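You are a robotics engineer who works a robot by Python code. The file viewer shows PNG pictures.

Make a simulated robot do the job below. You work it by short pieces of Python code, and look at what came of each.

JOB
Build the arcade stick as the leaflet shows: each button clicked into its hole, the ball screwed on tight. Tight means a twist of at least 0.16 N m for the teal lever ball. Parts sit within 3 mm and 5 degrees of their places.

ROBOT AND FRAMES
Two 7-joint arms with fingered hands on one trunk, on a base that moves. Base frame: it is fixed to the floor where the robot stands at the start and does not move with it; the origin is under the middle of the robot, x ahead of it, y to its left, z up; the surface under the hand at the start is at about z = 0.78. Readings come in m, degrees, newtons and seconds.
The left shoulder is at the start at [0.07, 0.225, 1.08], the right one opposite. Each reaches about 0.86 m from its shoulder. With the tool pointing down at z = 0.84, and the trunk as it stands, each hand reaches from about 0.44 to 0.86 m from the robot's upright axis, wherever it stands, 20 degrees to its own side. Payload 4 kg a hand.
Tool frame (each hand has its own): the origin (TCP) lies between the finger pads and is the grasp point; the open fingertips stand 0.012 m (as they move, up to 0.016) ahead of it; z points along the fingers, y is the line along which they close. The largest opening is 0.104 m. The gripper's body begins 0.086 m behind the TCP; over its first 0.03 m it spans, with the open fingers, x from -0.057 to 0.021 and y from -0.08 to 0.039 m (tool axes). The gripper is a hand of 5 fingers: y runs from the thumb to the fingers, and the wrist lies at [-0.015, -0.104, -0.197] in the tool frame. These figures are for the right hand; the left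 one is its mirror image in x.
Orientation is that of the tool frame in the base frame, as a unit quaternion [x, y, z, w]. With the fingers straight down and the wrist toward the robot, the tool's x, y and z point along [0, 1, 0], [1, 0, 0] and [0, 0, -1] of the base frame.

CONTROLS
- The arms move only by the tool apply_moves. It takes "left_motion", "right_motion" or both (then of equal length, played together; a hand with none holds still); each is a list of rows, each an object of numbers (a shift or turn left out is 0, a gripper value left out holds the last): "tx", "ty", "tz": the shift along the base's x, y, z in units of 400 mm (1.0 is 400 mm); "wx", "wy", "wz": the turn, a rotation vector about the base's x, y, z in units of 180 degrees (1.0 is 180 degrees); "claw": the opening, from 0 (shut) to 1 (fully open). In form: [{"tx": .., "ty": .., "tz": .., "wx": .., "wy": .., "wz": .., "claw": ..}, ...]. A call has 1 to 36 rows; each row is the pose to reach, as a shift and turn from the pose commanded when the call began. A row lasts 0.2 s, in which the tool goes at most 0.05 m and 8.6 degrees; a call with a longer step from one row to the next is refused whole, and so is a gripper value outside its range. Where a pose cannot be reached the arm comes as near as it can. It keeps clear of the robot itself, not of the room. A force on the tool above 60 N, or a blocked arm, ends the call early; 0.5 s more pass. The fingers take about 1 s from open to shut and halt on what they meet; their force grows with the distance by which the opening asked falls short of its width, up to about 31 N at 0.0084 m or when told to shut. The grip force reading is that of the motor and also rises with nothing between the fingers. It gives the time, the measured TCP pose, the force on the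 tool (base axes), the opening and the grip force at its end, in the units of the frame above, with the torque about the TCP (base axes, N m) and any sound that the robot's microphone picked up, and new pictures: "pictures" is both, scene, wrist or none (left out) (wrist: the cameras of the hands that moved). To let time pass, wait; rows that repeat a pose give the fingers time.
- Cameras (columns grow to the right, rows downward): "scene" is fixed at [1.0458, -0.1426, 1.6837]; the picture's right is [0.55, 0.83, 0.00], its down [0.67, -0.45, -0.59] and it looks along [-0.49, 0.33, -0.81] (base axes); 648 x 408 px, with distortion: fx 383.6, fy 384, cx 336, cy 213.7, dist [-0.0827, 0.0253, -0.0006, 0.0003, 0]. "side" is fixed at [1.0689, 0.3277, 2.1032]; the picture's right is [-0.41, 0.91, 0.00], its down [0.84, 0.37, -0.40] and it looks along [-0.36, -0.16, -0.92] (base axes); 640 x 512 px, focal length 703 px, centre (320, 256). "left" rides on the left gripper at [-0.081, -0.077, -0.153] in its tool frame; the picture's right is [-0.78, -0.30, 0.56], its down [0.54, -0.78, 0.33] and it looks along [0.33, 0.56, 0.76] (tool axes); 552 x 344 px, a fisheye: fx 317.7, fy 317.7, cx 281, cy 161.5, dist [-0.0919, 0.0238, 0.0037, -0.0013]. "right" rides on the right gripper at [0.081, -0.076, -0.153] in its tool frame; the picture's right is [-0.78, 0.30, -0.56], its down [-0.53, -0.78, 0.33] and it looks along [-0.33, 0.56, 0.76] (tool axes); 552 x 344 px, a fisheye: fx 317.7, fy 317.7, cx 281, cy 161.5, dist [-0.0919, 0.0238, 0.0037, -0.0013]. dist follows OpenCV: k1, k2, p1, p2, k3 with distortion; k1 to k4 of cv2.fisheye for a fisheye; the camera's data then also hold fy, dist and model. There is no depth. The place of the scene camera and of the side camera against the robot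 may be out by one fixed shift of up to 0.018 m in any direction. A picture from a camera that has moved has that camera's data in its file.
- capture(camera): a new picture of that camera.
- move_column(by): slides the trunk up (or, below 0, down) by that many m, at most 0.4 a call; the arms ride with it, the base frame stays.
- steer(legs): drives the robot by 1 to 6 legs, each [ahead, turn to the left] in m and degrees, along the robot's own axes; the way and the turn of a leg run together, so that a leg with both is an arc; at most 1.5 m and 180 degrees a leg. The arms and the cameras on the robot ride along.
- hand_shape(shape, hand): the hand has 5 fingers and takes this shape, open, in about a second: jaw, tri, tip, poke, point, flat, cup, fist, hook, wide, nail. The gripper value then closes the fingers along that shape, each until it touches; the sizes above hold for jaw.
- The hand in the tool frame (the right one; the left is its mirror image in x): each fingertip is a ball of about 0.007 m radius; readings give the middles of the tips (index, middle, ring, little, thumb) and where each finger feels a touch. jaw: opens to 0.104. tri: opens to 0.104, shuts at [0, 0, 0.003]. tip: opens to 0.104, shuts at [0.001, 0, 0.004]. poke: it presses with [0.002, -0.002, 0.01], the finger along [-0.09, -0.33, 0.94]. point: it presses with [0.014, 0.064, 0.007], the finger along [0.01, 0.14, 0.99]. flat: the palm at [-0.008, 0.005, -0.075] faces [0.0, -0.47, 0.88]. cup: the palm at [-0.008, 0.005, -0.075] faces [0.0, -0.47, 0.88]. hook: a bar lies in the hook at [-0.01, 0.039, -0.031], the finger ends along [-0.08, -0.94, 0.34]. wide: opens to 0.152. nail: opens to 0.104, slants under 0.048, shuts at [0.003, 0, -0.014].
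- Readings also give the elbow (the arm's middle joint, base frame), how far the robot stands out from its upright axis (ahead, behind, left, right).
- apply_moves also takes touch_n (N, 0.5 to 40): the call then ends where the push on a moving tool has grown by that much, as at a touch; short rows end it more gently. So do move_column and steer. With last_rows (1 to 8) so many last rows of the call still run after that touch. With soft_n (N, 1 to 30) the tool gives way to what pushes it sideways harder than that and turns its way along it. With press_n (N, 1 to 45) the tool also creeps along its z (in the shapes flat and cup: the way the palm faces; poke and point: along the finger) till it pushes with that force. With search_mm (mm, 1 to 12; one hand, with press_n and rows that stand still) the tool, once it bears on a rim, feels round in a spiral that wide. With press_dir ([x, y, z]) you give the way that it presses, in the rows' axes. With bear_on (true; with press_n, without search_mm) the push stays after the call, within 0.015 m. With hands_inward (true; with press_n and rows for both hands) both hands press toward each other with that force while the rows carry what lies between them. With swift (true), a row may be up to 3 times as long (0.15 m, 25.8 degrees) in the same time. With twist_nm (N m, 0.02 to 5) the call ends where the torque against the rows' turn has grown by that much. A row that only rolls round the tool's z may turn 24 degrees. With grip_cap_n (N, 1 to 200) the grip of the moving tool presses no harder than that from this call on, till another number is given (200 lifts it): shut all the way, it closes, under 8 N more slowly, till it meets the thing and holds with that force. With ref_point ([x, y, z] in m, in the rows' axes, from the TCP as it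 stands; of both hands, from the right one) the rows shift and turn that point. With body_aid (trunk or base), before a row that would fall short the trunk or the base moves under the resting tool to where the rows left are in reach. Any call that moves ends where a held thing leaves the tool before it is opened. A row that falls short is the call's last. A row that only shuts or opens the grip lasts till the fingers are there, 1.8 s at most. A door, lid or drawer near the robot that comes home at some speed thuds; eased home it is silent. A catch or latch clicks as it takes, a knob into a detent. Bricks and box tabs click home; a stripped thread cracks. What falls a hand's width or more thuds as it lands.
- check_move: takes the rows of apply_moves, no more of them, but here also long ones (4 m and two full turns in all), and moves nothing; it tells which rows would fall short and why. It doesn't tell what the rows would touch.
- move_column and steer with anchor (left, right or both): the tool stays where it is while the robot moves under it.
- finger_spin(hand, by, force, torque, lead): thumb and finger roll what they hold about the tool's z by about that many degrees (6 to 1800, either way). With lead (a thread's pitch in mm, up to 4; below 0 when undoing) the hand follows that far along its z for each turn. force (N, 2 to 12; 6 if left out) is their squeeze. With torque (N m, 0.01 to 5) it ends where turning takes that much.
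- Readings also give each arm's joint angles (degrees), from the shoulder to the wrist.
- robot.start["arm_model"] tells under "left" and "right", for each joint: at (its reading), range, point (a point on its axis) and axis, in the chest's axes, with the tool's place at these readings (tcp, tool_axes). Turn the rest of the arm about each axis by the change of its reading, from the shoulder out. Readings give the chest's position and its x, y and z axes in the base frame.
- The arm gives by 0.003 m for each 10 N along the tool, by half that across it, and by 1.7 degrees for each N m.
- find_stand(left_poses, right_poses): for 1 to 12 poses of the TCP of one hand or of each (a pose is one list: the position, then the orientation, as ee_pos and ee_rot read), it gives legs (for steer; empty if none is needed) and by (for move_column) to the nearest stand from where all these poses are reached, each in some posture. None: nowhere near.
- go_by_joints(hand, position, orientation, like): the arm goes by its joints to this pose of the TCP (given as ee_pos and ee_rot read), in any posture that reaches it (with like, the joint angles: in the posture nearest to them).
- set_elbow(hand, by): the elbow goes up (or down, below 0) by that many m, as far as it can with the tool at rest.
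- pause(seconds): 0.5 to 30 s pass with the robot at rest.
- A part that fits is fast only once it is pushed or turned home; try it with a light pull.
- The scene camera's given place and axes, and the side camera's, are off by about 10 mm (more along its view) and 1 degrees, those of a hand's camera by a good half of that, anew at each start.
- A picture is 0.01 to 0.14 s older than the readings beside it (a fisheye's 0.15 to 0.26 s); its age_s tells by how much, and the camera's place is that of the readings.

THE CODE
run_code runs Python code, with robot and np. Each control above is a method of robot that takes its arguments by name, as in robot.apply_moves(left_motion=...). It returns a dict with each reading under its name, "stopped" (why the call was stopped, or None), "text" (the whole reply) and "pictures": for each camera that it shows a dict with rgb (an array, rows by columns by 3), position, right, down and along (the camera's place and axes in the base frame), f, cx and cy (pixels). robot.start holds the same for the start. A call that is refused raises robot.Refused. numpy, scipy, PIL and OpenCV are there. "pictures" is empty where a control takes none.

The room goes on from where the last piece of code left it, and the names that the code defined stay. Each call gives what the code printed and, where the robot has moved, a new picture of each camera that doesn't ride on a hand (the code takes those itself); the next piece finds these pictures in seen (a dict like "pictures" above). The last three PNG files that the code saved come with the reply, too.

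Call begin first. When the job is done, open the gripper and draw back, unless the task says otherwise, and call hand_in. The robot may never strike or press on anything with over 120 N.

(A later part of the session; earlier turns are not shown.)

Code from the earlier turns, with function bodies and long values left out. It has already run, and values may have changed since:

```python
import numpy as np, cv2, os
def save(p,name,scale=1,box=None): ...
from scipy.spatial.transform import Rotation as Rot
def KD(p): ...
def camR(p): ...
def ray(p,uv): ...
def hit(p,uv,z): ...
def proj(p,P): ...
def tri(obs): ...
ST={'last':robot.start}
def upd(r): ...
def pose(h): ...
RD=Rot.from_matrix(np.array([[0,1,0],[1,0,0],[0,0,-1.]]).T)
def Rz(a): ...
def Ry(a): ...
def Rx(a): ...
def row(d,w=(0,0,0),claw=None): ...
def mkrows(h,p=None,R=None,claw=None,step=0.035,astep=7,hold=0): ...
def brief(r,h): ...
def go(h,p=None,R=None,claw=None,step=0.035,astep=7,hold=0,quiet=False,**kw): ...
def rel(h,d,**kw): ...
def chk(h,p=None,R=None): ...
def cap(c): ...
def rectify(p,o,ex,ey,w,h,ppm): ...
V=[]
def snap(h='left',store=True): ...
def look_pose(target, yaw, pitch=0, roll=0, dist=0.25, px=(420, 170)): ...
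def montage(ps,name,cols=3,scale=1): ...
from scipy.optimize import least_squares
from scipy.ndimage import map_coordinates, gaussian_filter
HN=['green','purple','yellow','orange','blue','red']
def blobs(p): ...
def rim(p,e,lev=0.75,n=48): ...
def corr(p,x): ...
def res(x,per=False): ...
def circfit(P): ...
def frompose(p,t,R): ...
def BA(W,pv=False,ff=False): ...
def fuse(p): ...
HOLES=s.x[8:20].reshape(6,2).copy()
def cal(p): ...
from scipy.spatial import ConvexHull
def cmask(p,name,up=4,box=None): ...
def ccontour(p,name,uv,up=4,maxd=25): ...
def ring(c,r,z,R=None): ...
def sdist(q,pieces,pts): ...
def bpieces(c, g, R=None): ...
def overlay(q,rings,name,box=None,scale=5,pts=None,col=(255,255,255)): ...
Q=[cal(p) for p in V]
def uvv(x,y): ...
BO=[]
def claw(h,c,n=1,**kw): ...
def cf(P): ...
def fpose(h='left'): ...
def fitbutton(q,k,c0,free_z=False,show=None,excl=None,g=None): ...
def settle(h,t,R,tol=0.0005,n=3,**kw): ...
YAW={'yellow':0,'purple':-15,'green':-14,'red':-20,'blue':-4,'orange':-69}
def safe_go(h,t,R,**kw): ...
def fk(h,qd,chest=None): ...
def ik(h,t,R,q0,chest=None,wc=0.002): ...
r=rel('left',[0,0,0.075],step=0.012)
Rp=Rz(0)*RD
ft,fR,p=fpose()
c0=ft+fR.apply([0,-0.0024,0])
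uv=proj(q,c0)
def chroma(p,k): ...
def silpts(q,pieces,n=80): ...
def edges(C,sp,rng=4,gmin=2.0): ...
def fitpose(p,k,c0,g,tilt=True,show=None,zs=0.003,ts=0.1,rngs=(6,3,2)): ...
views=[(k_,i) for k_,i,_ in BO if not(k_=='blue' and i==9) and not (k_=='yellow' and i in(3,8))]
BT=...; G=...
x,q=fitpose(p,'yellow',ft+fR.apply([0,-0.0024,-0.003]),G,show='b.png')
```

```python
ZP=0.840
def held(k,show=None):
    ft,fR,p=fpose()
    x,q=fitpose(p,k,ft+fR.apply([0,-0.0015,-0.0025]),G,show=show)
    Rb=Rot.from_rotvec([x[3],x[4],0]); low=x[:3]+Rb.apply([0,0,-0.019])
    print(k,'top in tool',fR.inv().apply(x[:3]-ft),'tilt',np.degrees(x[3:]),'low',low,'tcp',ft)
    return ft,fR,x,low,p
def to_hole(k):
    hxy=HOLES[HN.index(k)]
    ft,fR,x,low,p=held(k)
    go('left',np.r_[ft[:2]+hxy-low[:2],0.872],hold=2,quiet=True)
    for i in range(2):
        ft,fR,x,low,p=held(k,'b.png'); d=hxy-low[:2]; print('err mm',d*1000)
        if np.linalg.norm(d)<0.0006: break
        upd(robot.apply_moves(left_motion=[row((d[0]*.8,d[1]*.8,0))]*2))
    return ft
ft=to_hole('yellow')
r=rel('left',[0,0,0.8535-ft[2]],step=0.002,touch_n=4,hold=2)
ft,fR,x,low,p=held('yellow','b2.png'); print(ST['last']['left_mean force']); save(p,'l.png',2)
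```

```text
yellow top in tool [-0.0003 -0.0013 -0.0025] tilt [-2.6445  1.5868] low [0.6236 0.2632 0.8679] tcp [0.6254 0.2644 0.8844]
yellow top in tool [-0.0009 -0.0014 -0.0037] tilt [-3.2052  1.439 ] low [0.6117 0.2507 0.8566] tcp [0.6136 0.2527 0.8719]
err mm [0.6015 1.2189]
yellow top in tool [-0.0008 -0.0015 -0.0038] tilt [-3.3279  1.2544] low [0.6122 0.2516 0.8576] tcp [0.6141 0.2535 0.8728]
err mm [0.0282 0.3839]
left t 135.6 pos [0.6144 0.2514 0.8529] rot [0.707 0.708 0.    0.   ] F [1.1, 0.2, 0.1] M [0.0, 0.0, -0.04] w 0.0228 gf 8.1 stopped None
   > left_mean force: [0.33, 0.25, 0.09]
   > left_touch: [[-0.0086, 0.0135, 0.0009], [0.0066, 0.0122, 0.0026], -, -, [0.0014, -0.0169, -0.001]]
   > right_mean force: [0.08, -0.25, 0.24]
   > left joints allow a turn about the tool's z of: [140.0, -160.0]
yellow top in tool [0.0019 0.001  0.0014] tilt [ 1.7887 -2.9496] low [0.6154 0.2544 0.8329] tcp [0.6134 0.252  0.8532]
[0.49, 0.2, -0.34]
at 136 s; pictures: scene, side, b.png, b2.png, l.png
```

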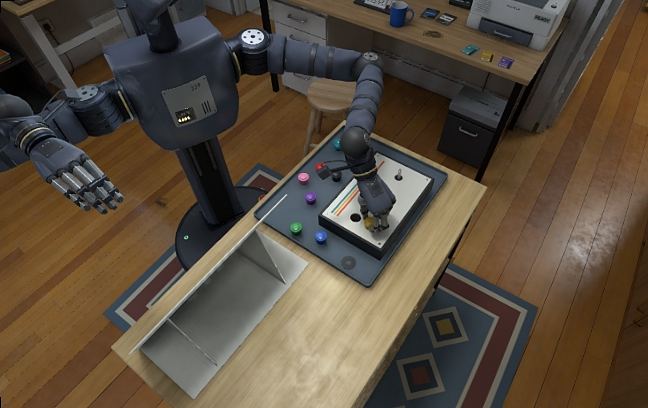

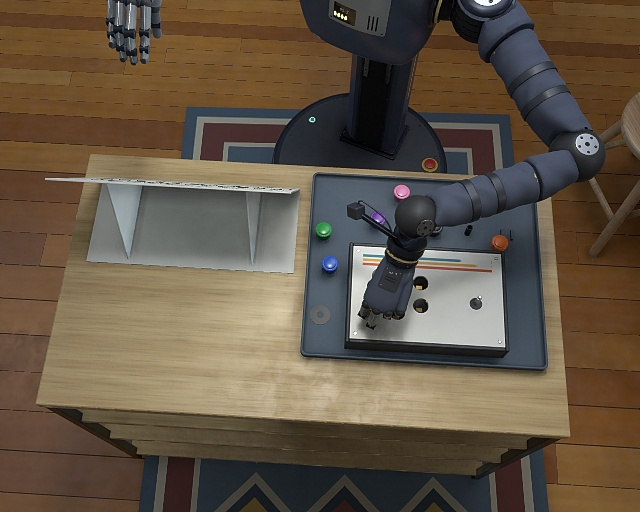

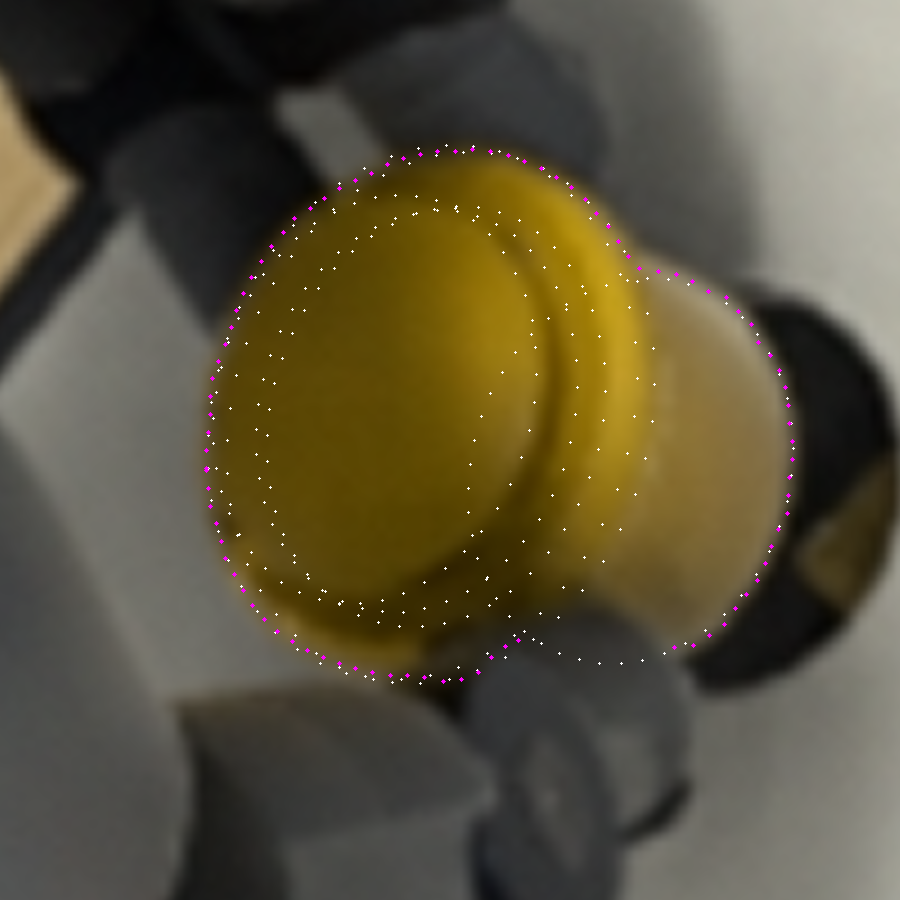

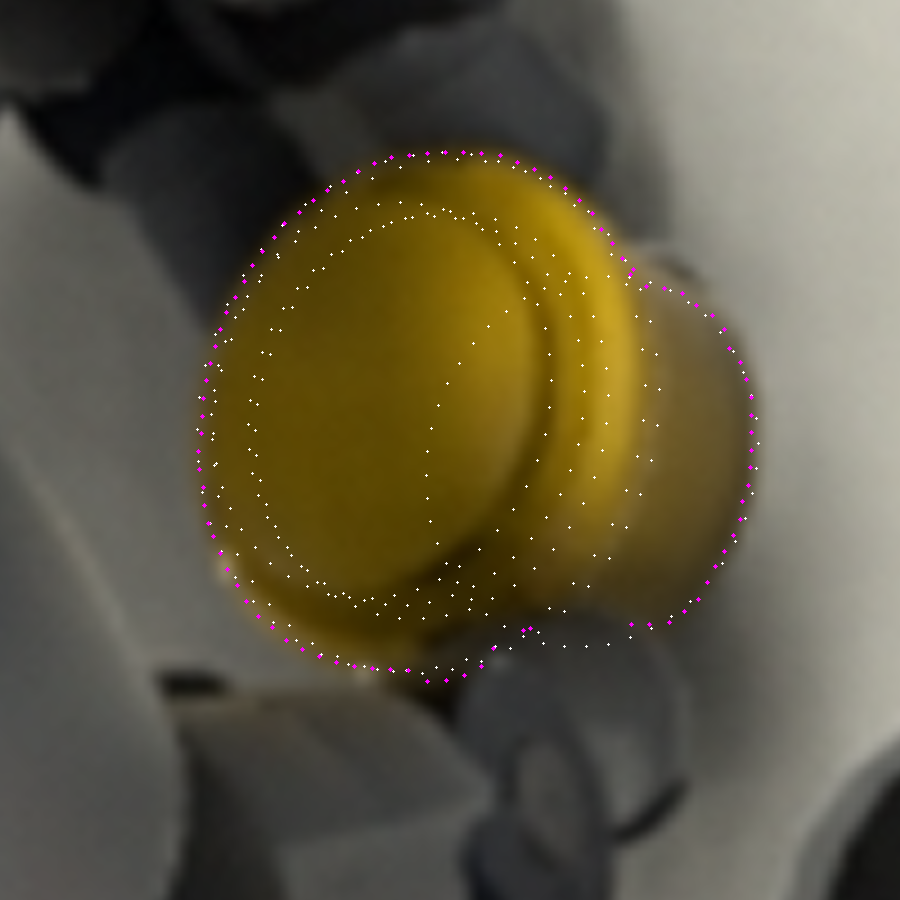

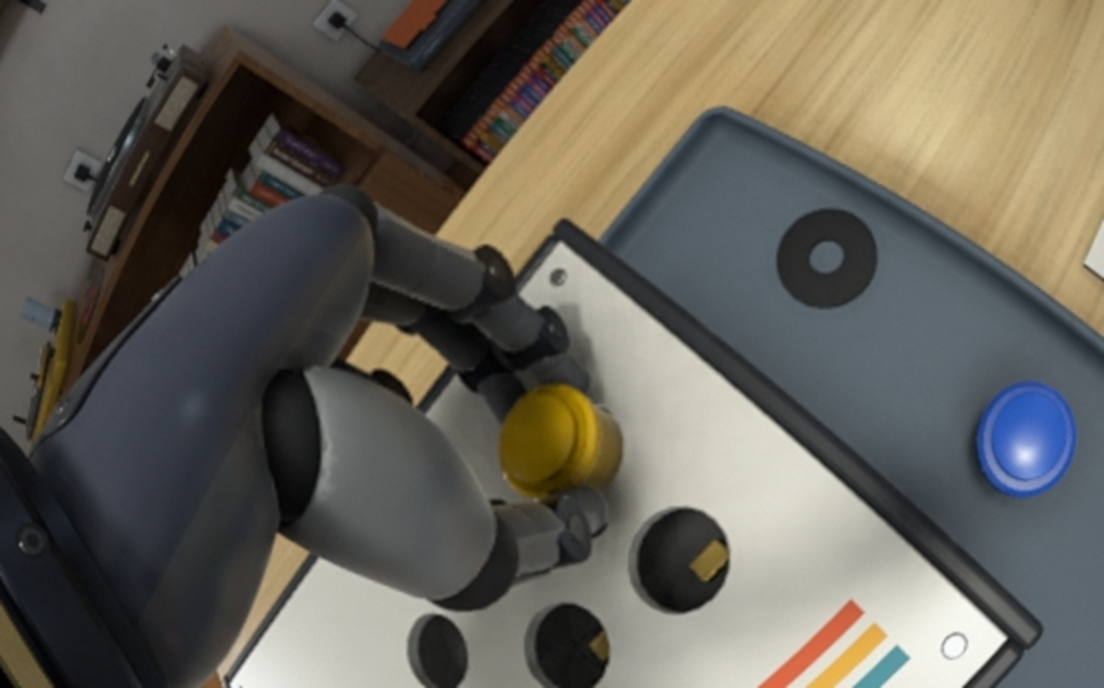

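```python
r=claw('left',0.42,2); brief(r,'left')
r=rel('left',[0,0,0.03],step=0.008,hold=1)
ft,fR,p=fpose()
x,q=fitpose(p,'yellow',np.r_[HOLES[2],0.85],G,show='b.png',zs=0.01); print(x)
save(p,'l.png',5,(220,140,420,340))
```

```text
left t 137.7 pos [0.6141 0.2512 0.8529] rot [0.707 0.708 0.    0.   ] F [0.4, 0.6, -0.4] M [-0.01, 0.01, -0.01] w 0.0434 gf 0.0 stopped None
   > left_mean force: [0.47, 0.08, -0.06]
   > right_mean force: [0.25, -0.16, 0.1]
   > left joints allow a turn about the tool's z of: [140.0, -160.0]
left t 138.9 pos [0.6118 0.2516 0.8822] rot [0.707 0.708 0.    0.001] F [-0.1, -0.1, 0.5] M [0.01, -0.03, 0.02] w 0.0436 gf 0.0 stopped None
   > left joints allow a turn about the tool's z of: [140.0, -160.0]
[ 0.6181  0.2576  0.8266  0.2117 -0.1966]
at 139 s; pictures: scene, side, b.png, l.png
```

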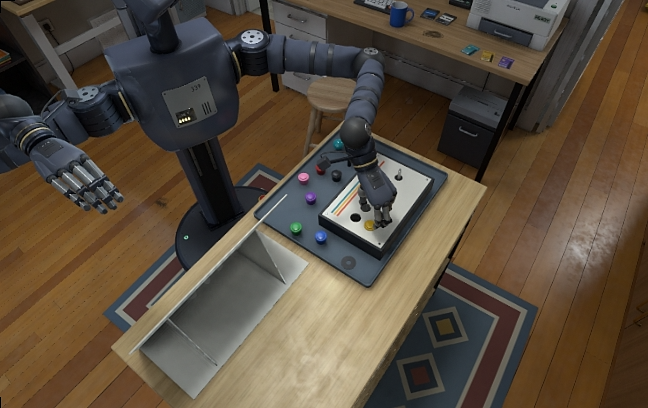

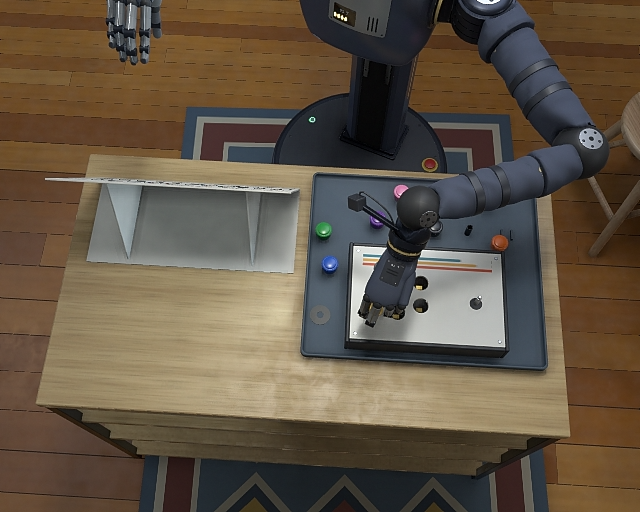

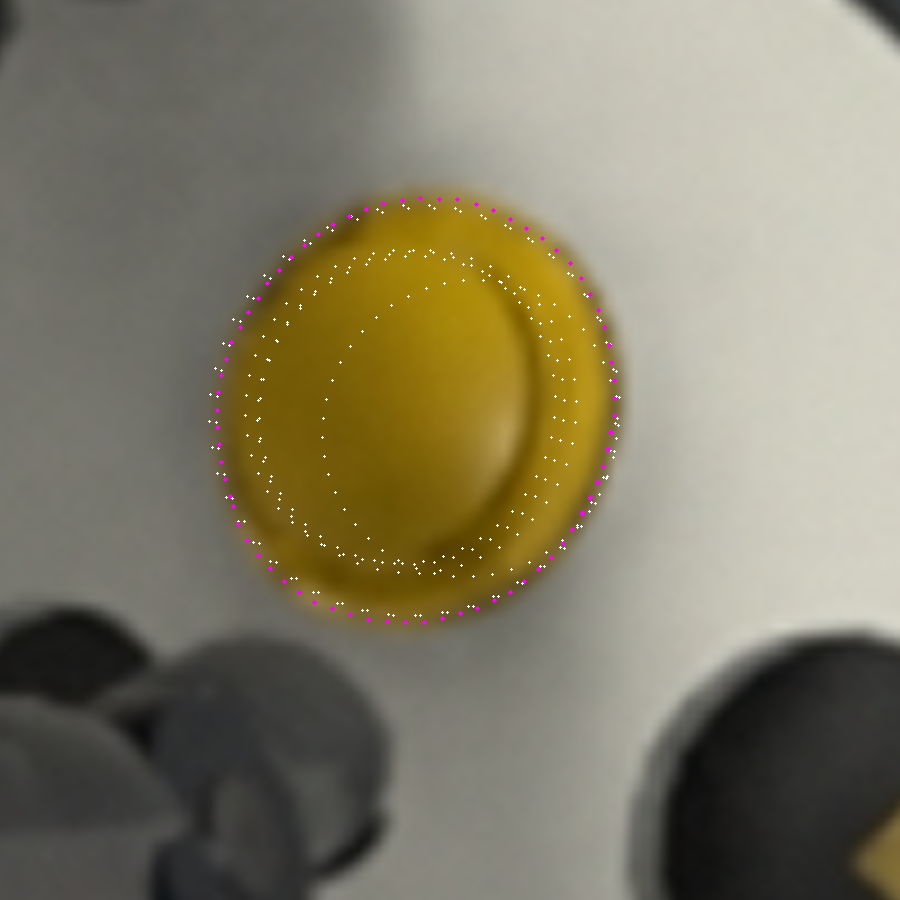

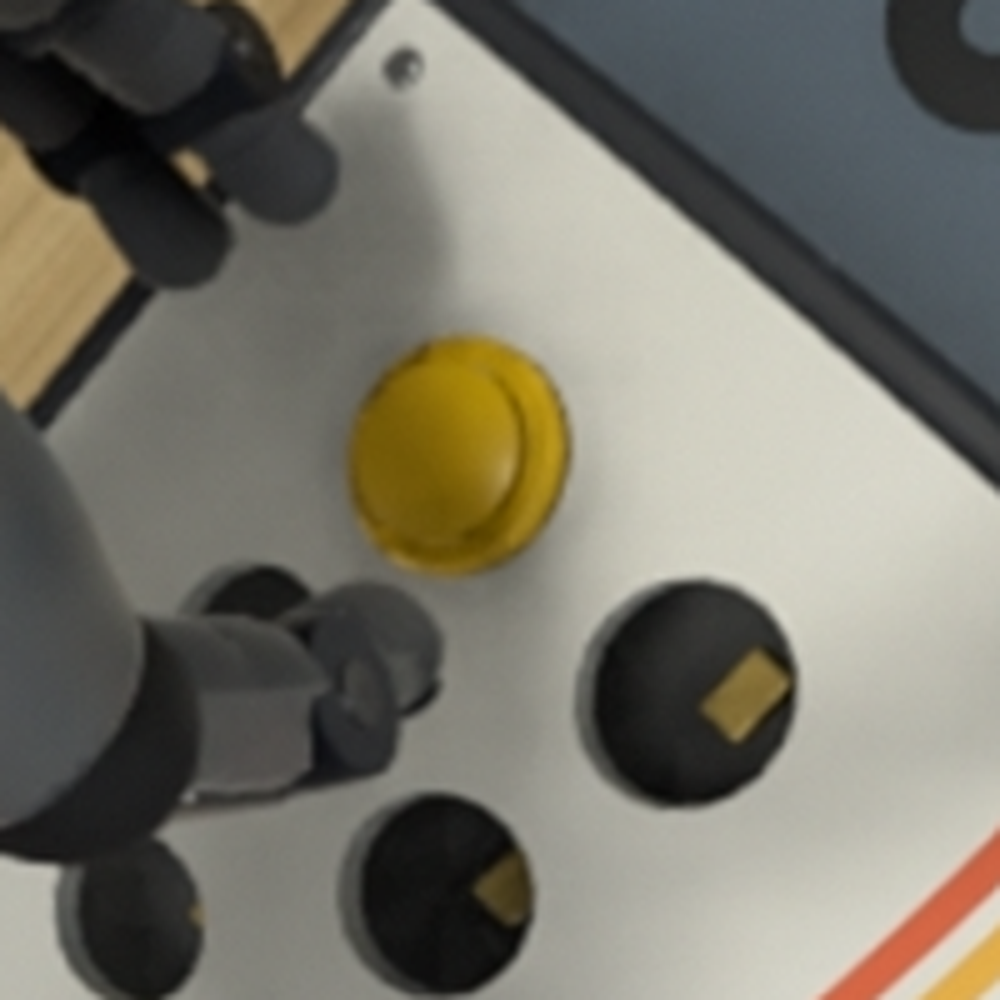

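```python
def seat_height(p,k,z0=0.845,show=None):
    q=cal(p); C=chroma(p,k); h=HOLES[HN.index(k)]
    mk=lambda x: bpieces(x[:3],G)[1:]
    x=np.r_[h,z0]
    for rng in (6,3,2):
        pts=edges(C,silpts(q,mk(x)),rng)
        s=least_squares(lambda x: np.r_[sdist(q,mk(x),pts),(x[:2]-h)/0.0002],x,loss='soft_l1',f_scale=1,x_scale=.001); x=s.x
    if show:
        uv=proj(q,x[:3]); overlay(q,mk(x),show,(uv[0]-45,uv[1]-45,uv[0]+55,uv[1]+55),9,pts)
    return x
print('flange top',seat_height(p,'yellow'))
claw('left',0.02,1)
ft,fR,p=settle('left',np.r_[HOLES[2],0.868],RD); print(ft,p['tips'])
def sounds(r): return [ln for ln in r['text'].split('\n') if any(w in ln.lower() for w in('sound','click','heard','thud','crack'))]
for i in range(26):
    r=upd(robot.apply_moves(left_motion=[row((0,0,-0.001))]*3))
    print(i,r['left_ee_pos'],r['left_mean force'],r['left_width'],sounds(r))
    if r['left_mean force'][2]>24 or sounds(r): break
print(r['text'])
```

```text
flange top [0.613  0.2522 0.8399]
[0.6134 0.2518 0.8687] [[-0.0097  0.0081  0.0037]
 [ 0.0087  0.0081  0.0045]
 [ 0.0251 -0.0072 -0.0557]
 [ 0.0371 -0.0076 -0.0621]
 [ 0.0001 -0.0086  0.0026]]
0 [0.6142, 0.253, 0.8671] [0.04, 0.35, 0.02] 0.003 []
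1 [0.6137, 0.2528, 0.8653] [0.25, 0.07, 0.09] 0.003 []
2 [0.6141, 0.2512, 0.8663] [0.11, -0.14, -0.05] 0.003 []
3 [0.6141, 0.2526, 0.8657] [-0.23, -0.34, -0.15] 0.003 []
4 [0.614, 0.2527, 0.864] [0.3, -0.21, 0.12] 0.003 []
5 [0.6141, 0.2526, 0.8638] [-0.16, 0.31, -0.01] 0.003 []
6 [0.6141, 0.252, 0.8615] [-0.15, -0.16, -0.16] 0.003 []
7 [0.6142, 0.252, 0.8614] [0.12, -0.15, -0.03] 0.003 []
8 [0.6135, 0.2526, 0.8606] [-0.65, -0.01, 0.19] 0.003 []
9 [0.6145, 0.2527, 0.8602] [0.12, 0.51, 0.87] 0.003 []
10 [0.6144, 0.2526, 0.8603] [0.53, 0.26, 2.24] 0.0015 []
11 [0.6143, 0.2523, 0.8603] [-0.27, 0.12, 3.95] 0.0021 ['heard: snap']
time: 153.3
left_ee_pos: [0.6143, 0.2523, 0.8603]
left_ee_rot: [0.707, 0.708, 0.0, 0.001]
left_wrist_force: [-0.2, 0.5, 2.9]
left_mean force: [-0.27, 0.12, 3.95]
left_moment: [0.02, 0.04, 0.0]
left_width: 0.0021
left_grip_force: 0.0
left_shape: tri
left_fingertips: [[-0.0097, 0.0081, 0.0037], [0.0087, 0.0081, 0.0045], [0.0251, -0.0072, -0.0557], [0.0371, -0.0076, -0.0621], [-0.0003, -0.009, 0.0025]]
left_touch: [-, -, -, -, [-0.0018, -0.0118, 0.0119]]
left_joint angles: [80.6, 53.1, -81.8, 99.8, 56.3, -66.7, 51.7]
left_elbow: [0.2794, 0.4777, 1.0461]
right_ee_pos: [0.4402, -0.2577, 1.1421]
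right_ee_rot: [0.547, 0.796, 0.214, 0.144]
right_wrist_force: [-0.1, 0.9, 0.3]
right_mean force: [0.01, 0.08, -0.12]
right_moment: [0.01, -0.01, 0.0]
right_width: 0.1036
right_grip_force: 0.1
right_shape: jaw
right_fingertips: [[0.006, 0.0585, 0.0029], [-0.0106, 0.059, 0.0036], [-0.0275, 0.0587, -0.0002], [-0.0428, 0.0568, -0.019], [0.0005, -0.0594, 0.0025]]
right_joint angles: [91.4, 84.7, -47.9, 133.1, -94.5, 63.7, -144.8]
right_elbow: [0.1132, -0.5524, 1.0938]
left joints allow a turn about the tool's z of: [140.0, -150.0]
trunk travel left (down, up): [-0.576, 0.364]
robot x, y, heading: [0.0009, -0.0018, 0.2]
stands out: [0.664, 0.27, 0.548, 0.623]
chest position: [-0.0, -0.001, 1.0812]
chest axes: [[1.0, 0.0, 0.0004], [0.0, 1.0, 0.0002], [-0.0004, -0.0002, 1.0]]
heard: snap
at 153 s; pictures: scene, side
```

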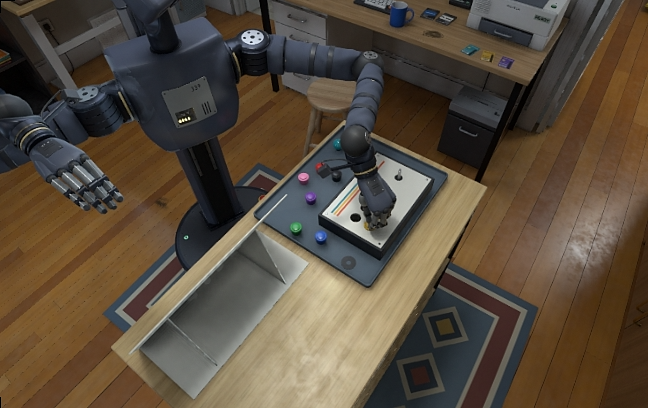

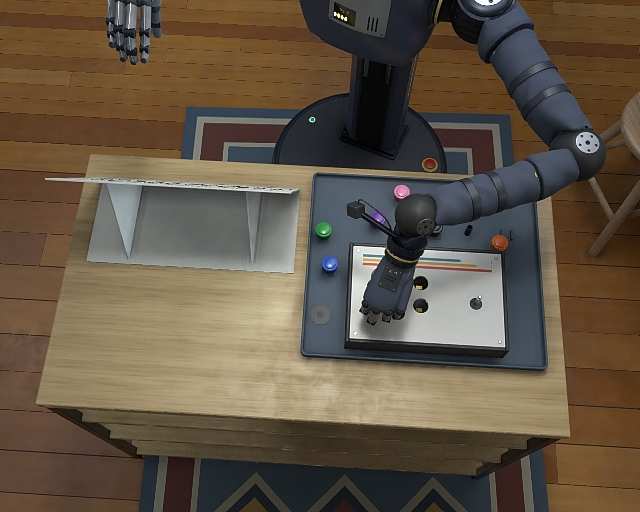

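```python
for i in range(12):
    r=upd(robot.apply_moves(left_motion=[row((0,0,-0.001))]*3))
    print(i,r['left_ee_pos'],r['left_mean force'],r['left_width'],sounds(r),r.get('left_touch'))
    if r['left_mean force'][2]>15: break
go('left',np.r_[HOLES[2],0.89],RD,claw=0.52,step=0.01)
ft,fR,p=fpose(); print(seat_height(p,'yellow',show='b.png'))
```

```text
0 [0.6146, 0.2525, 0.8601] [-0.17, 0.02, 4.87] 0.0035 [] [None, None, None, None, [-0.002, -0.0121, 0.0113]]
1 [0.6142, 0.2524, 0.86] [0.55, 0.09, 6.38] 0.0036 [] [None, [0.0038, 0.0054, 0.0109], None, None, [-0.0024, -0.0121, 0.0123]]
2 [0.6163, 0.2514, 0.8611] [-0.86, -0.68, 8.87] 0.0006 [] [None, None, None, None, [-0.0007, -0.012, 0.0122]]
3 [0.6152, 0.2517, 0.8592] [-0.29, -0.41, 9.58] 0.0042 [] [None, [0.0049, 0.0051, 0.0107], None, None, [-0.0009, -0.0116, 0.0125]]
4 [0.6133, 0.2511, 0.8585] [-4.54, -0.07, 11.19] 0.0019 [] [[-0.0041, 0.0049, 0.0108], None, None, None, [-0.0009, -0.0094, 0.0109]]
5 [0.614, 0.2533, 0.8589] [-3.26, 0.45, 12.58] 0.0027 [] [[-0.0052, 0.0055, 0.0109], None, None, None, [-0.0017, -0.0109, 0.0108]]
6 [0.6139, 0.2534, 0.8588] [-3.01, 0.9, 14.05] 0.0023 [] [[-0.0055, 0.0059, 0.0108], None, None, None, [-0.0004, -0.0106, 0.0107]]
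7 [0.6139, 0.2534, 0.8588] [-3.16, 1.48, 15.26] 0.0023 [] [[-0.005, 0.006, 0.0113], None, None, None, [-0.001, -0.0111, 0.0109]]
left t 161.4 pos [0.6132 0.2526 0.8791] rot [ 0.708  0.706 -0.002 -0.006] F [0.8, -0.2, 0.0] M [-0.01, -0.04, -0.01] w 0.053 gf 0.0 stopped None
   > left joints allow a turn about the tool's z of: [130.0, -150.0]
[0.6131 0.2521 0.8406]
at 162 s; pictures: scene, side, b.png
```

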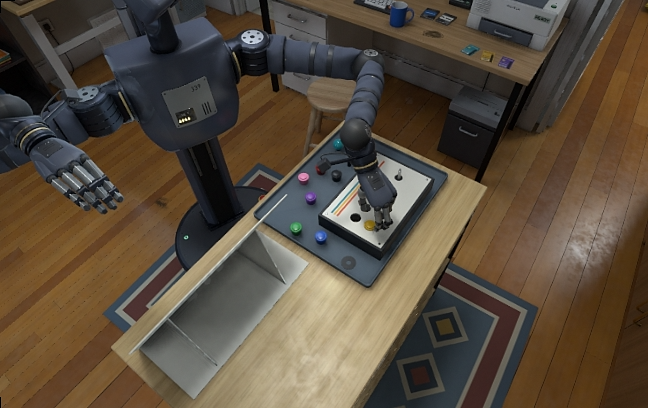

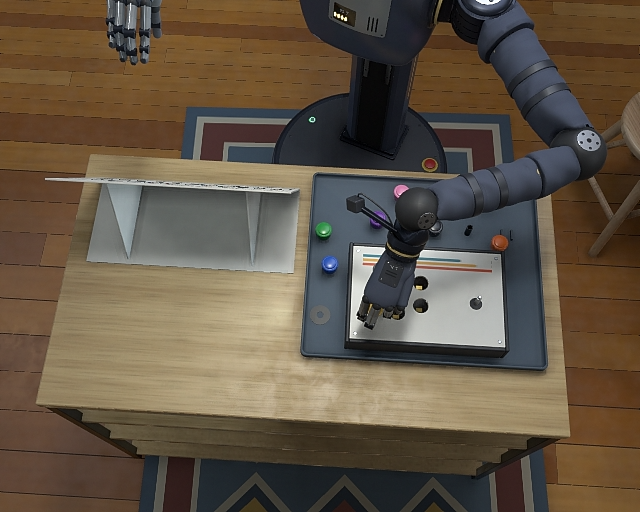

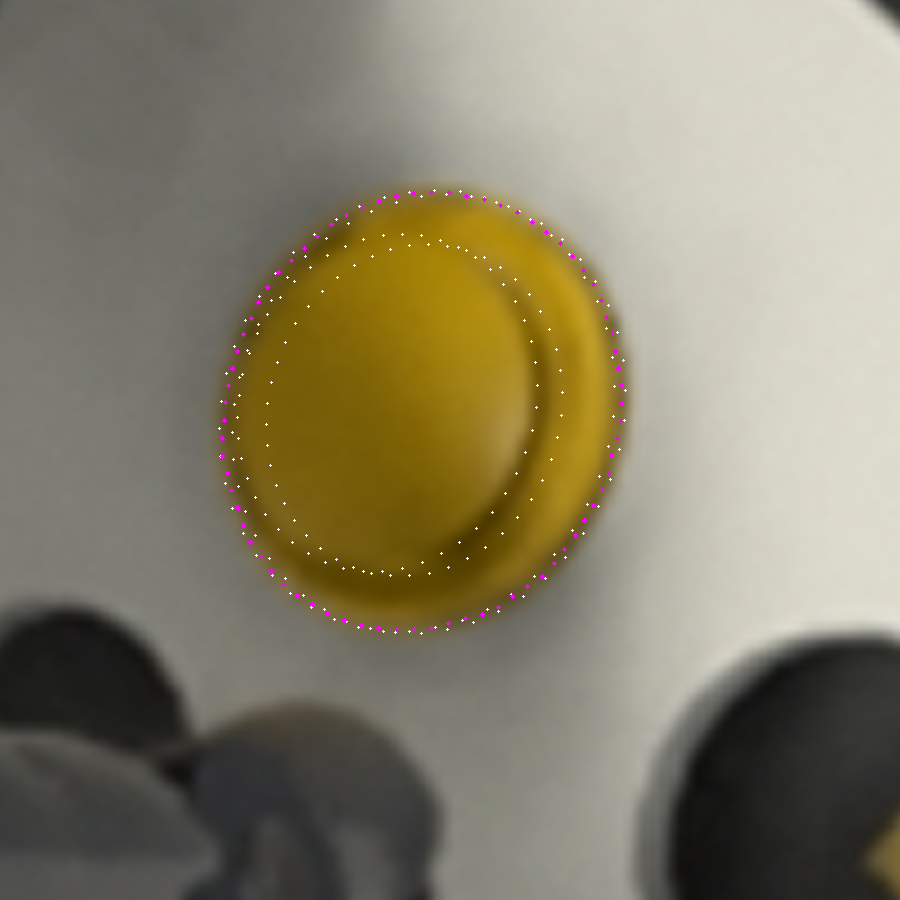

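```python
def must(r):
    if r['stopped'] or 'out of reach' in r['text']: raise RuntimeError(r['text'])
    return r
def above(xy,R,z,clw=None,zt=0.92):
    p0,_=pose('left')
    if p0[2]<zt-0.01: must(safe_go('left',np.r_[p0[:2],zt],None,quiet=True))
    must(safe_go('left',np.r_[xy,zt],R,claw=clw,quiet=True))
    must(safe_go('left',np.r_[xy,z],R,hold=1,touch_n=6,quiet=True))
    return settle('left',np.r_[xy,z],R)
def pick(k,zg=0.8115,op=0.50):
    R=Rz(YAW[k])*RD
    ft,fR,p=above(BT[k][:2],R,0.86,op)
    x,q=fitpose(p,k,BT[k],G,tilt=False,zs=0.0001,show='a.png'); print('seen off by',(x[:3]-BT[k])*1000,ST['last']['left_joint angles'])
    assert np.linalg.norm(x[:2]-BT[k][:2])<0.004
    tgt=np.r_[(x[:2]+BT[k][:2])/2,zg]+R.apply([0,0.001,0])
    r=must(rel('left',tgt-ft,step=0.005,touch_n=4,hold=2,quiet=True)); print(r['left_mean force'],r.get('left_touch'))
    assert r.get('left_touch') is None
    r=claw('left',0.0,1,grip_cap_n=8); brief(r,'left')
    assert 0.018<r['left_width']<0.034
    r=must(rel('left',[0,0,0.085],step=0.012,quiet=True)); print(r['left_width'],r.get('left_touch'))
pick('purple')
ft,fR,x,low,p=held('purple','b.png')
```

```text
seen off by [-0.8633  0.1114  0.0059] [78.3, 65.7, -83.7, 140.5, 50.9, -72.8, 64.5]
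[-0.16, 0.02, -0.28] None
left t 174.7 pos [0.4206 0.1833 0.8112] rot [ 0.793  0.609 -0.002  0.003] F [0.0, 0.6, 0.0] M [0.02, 0.03, 0.02] w 0.0209 gf 8.5 stopped None
   > left_mean force: [-0.01, 0.12, 0.15]
   > left_touch: [[-0.0075, 0.0135, 0.003], [0.006, 0.0128, 0.0018], -, -, [-0.0013, -0.0167, 0.0001]]
   > right_mean force: [-0.08, -0.04, 0.0]
   > left joints allow a turn about the tool's z of: [230.0, -100.0]
0.0209 [[-0.007, 0.0136, 0.0019], [0.0062, 0.0123, 0.0021], None, None, [-0.0013, -0.0168, -0.0002]]
purple top in tool [-0.0008 -0.0008 -0.0022] tilt [-0.0007  0.622 ] low [0.4187 0.1839 0.8814] tcp [0.4199 0.1845 0.8981]
at 177 s; pictures: scene, side, a.png, b.png
```

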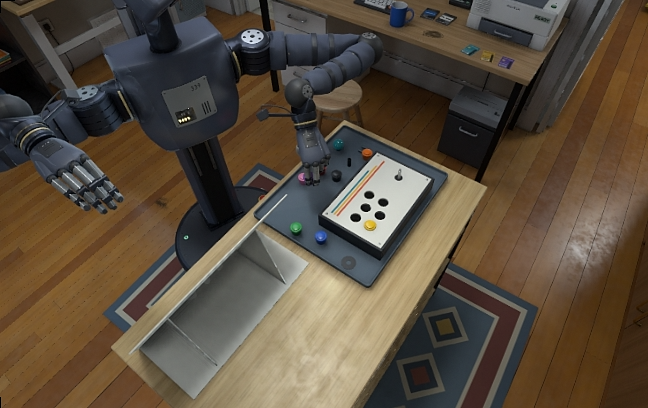

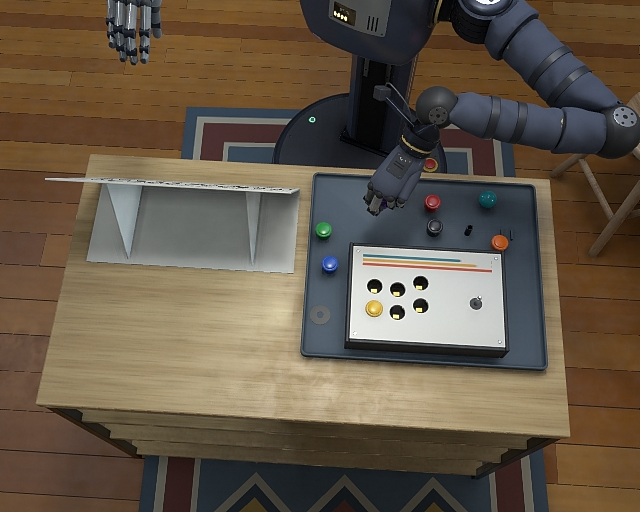

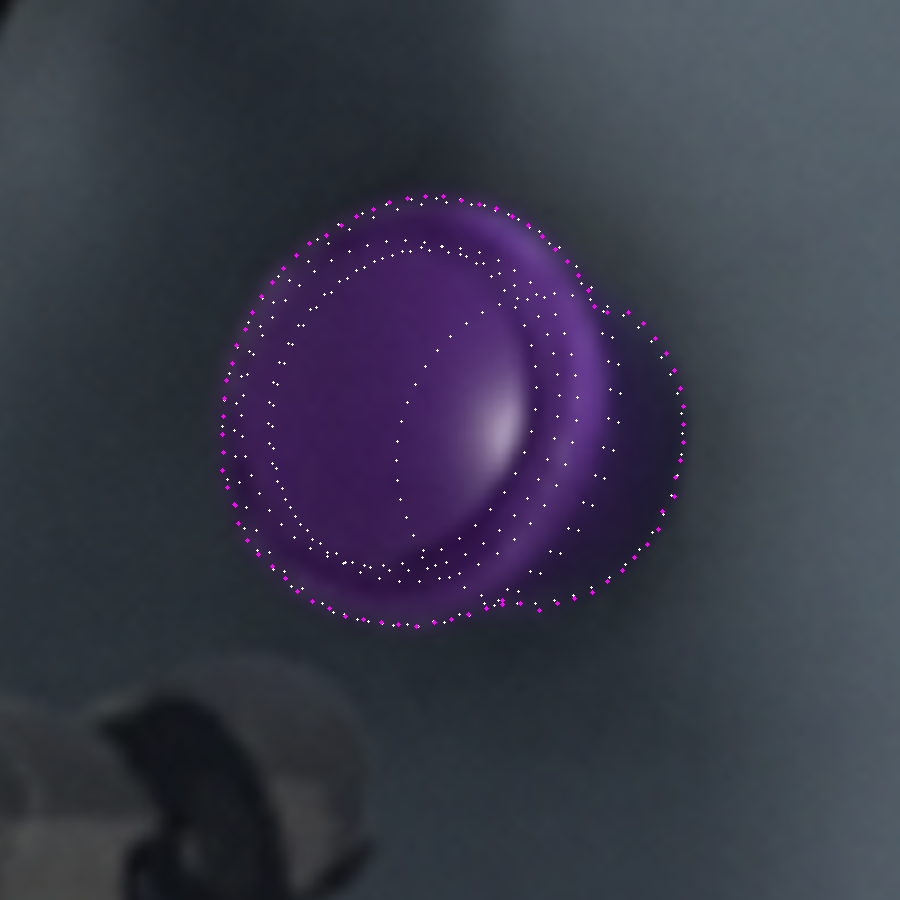

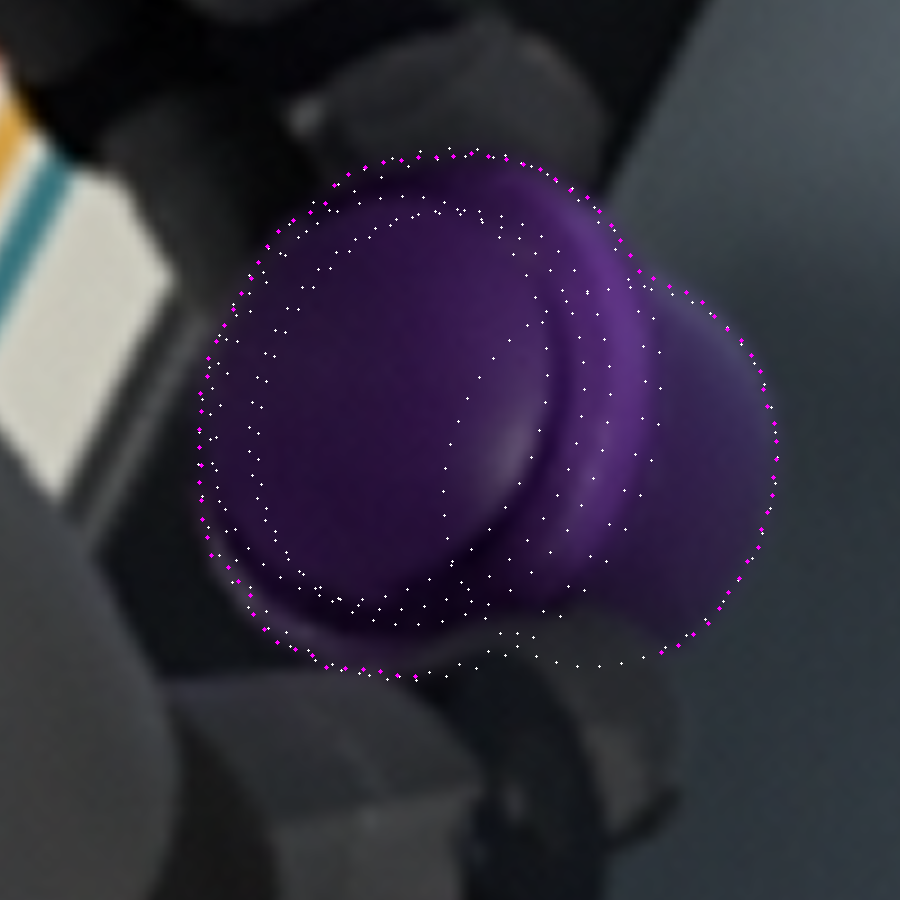

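```python
PY={'purple':0,'green':10,'red':-40,'blue':-26,'orange':-94}
def insert(k):
    R=Rz(PY[k])*RD; hxy=HOLES[HN.index(k)]
    must(safe_go('left',np.r_[hxy+R.apply([0,0.001,0])[:2],0.90],R,hold=1,quiet=True))
    ft=to_hole(k)
    r=rel('left',[0,0,0.8537-ft[2]],step=0.002,touch_n=4,hold=2)
    ft,fR,p=fpose(); print(ft,ST['last']['left_mean force']); save(p,'l.png',5,(200,120,400,320))
    return r['stopped'] is None and abs(ST['last']['left_mean force'][2])<1.5
def release_press(k,op=0.40):
    hxy=HOLES[HN.index(k)]; R=pose('left')[1]
    r=claw('left',op,2); print('open',sounds(r),r['left_width'])
    r=rel('left',[0,0,0.025],step=0.008,hold=1,quiet=True)
    ft,fR,p=fpose(); x=seat_height(p,k,show='a.png'); print('dropped to',x)
    assert x[2]<0.8445
    claw('left',0.02,1)
    R=Rz(PY[k])*RD
    ft,fR,p=settle('left',np.r_[hxy+R.apply([0,0.001,0])[:2],0.865],R)
    heard=[]
    for i in range(24):
        r=upd(robot.apply_moves(left_motion=[row((0,0,-0.001))]*3))
        if r['left_mean force'][2]>1 or sounds(r): print(i,r['left_ee_pos'],r['left_mean force'],sounds(r))
        heard+=sounds(r)
        if r['left_mean force'][2]>(10 if heard else 20): break
    rel('left',[0,0,0.04],step=0.01,quiet=True)
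    claw('left',0.5,1)
    ft,fR,p=fpose(); print('seated',seat_height(p,k,show='b.png'),heard)
    return heard
ok=insert('purple'); print(ok)
```

```text
purple top in tool [-0.0002  0.0003 -0.0011] tilt [1.2861 4.3803] low [0.6032 0.2944 0.8812] tcp [0.6044 0.2941 0.8991]
purple top in tool [-0.0004 -0.0001 -0.002 ] tilt [-1.5052  3.9286] low [0.6    0.2932 0.8548] tcp [0.6013 0.2942 0.8718]
err mm [0.5048 1.0931]
purple top in tool [-0.0001  0.0003 -0.0014] tilt [-0.8684  4.5814] low [0.5997 0.2931 0.8541] tcp [0.601  0.2935 0.8716]
err mm [0.7409 1.2762]
left t 185.3 pos [0.6012 0.295  0.8549] rot [ 0.708  0.706 -0.002 -0.004] F [2.1, 1.0, -0.5] M [0.01, 0.01, 0.02] w 0.0209 gf 7.5 stopped None
   > left_mean force: [1.32, 0.69, 0.82]
   > left_touch: [[-0.0073, 0.0139, 0.0017], [0.0053, 0.0124, 0.0041], -, -, [-0.001, -0.0154, -0.0004]]
   > right_mean force: [0.13, 0.12, -0.15]
   > left joints allow a turn about the tool's z of: [140.0, -160.0]
[0.6016 0.2949 0.8548] [2.06, 1.16, 1.04]
True
at 186 s; pictures: scene, side, b.png, l.png
```

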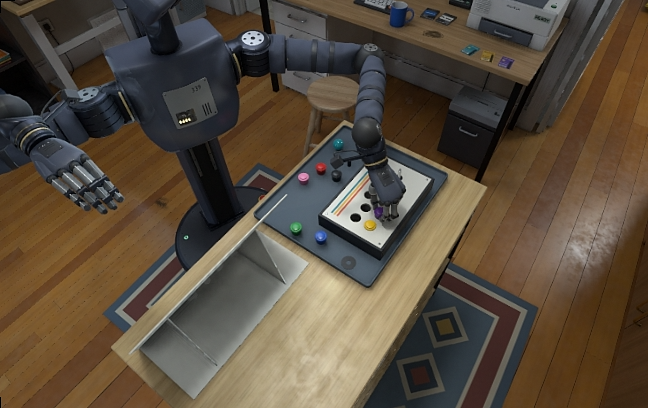

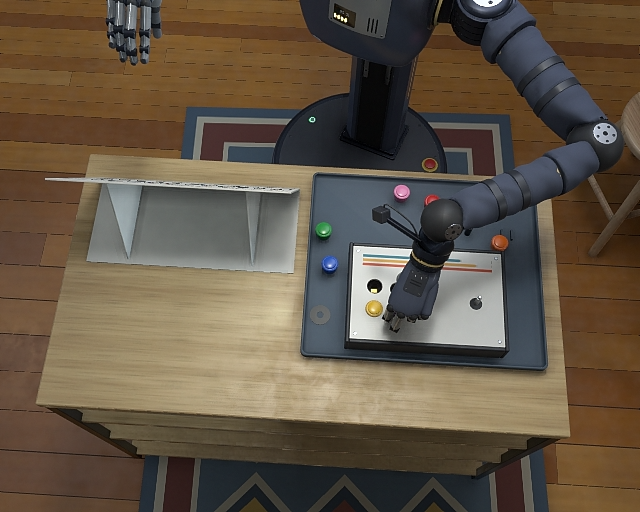

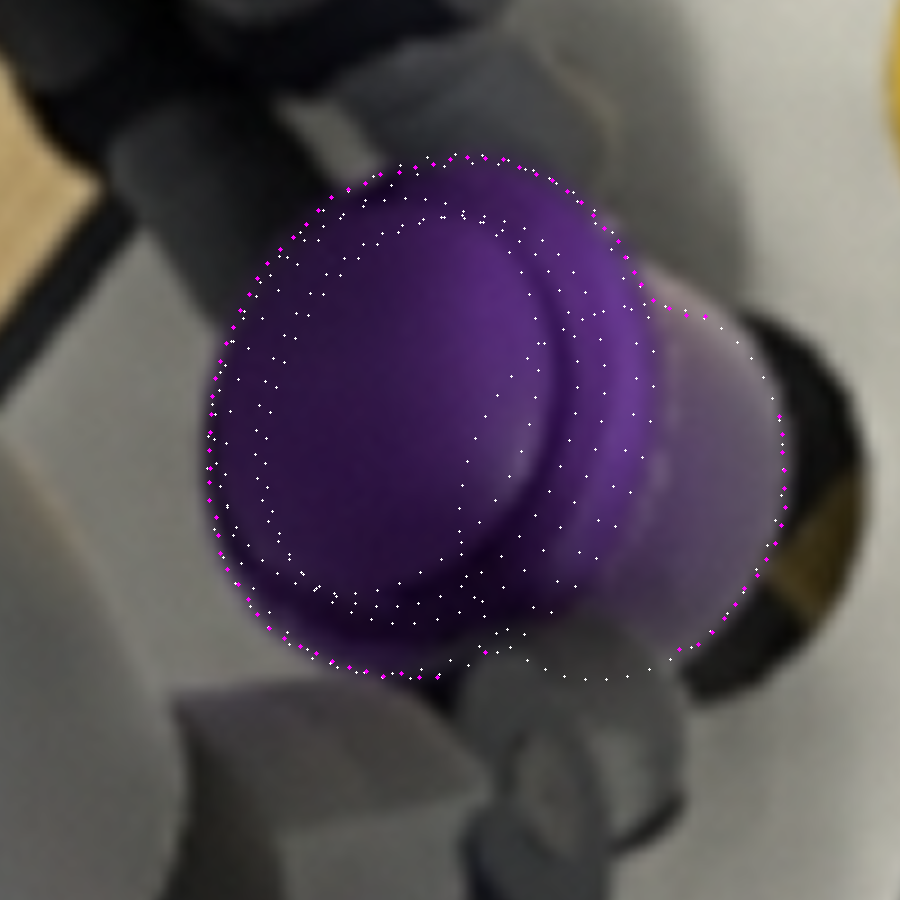

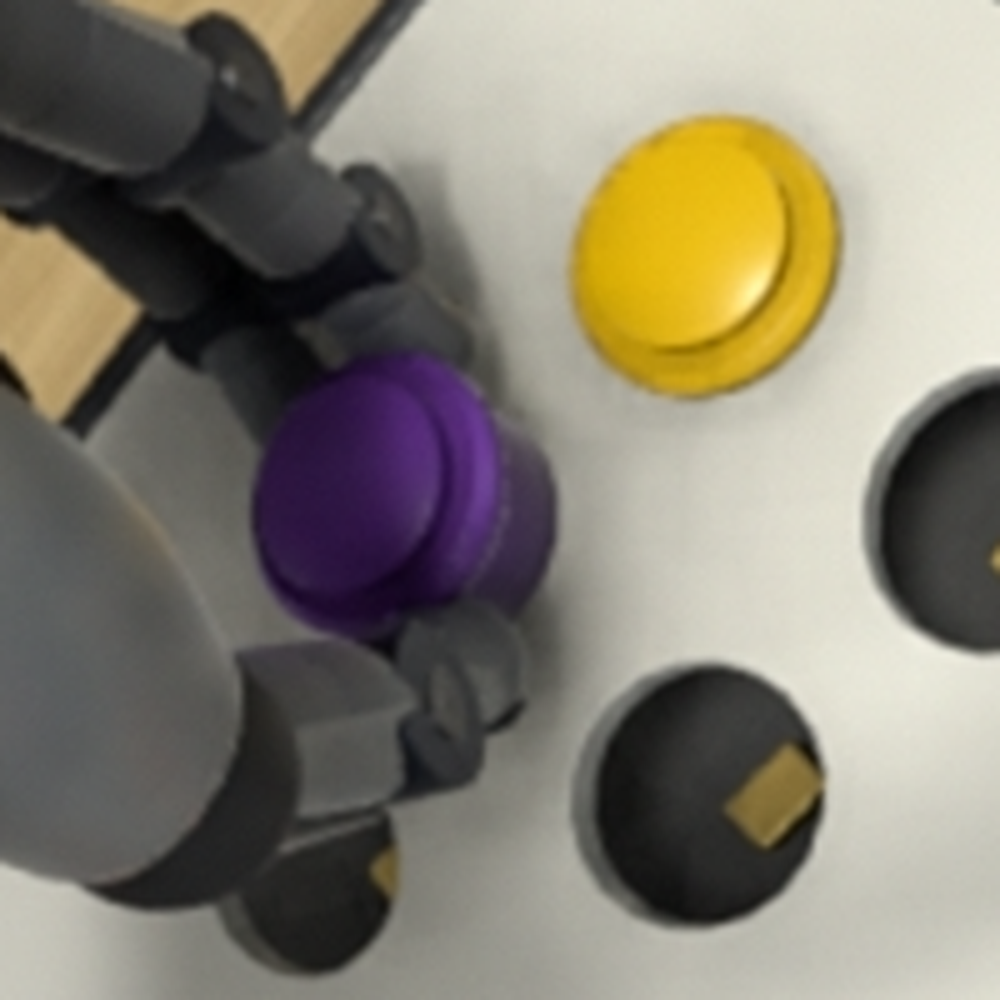

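```python
release_press('purple')
```

```text
open [] 0.0399
dropped to [0.601  0.2946 0.8391]
6 [0.6009, 0.2958, 0.8595] [0.21, 0.12, 2.11] []
7 [0.601, 0.2958, 0.8593] [0.6, 0.31, 1.97] []
8 [0.6016, 0.2958, 0.8589] [0.9, 0.53, 3.99] ['heard: snap']
9 [0.6014, 0.2958, 0.8587] [0.97, 0.26, 5.16] []
10 [0.6023, 0.2952, 0.8584] [1.41, -0.03, 6.27] []
11 [0.6015, 0.2937, 0.8578] [2.03, -0.19, 7.16] []
12 [0.6011, 0.2936, 0.8582] [-0.01, 0.19, 8.96] []
13 [0.6014, 0.2933, 0.8581] [0.09, -0.78, 10.93] []
seated [0.6018 0.2956 0.8398] ['heard: snap']
at 209 s; pictures: scene, side, a.png, b.png
```

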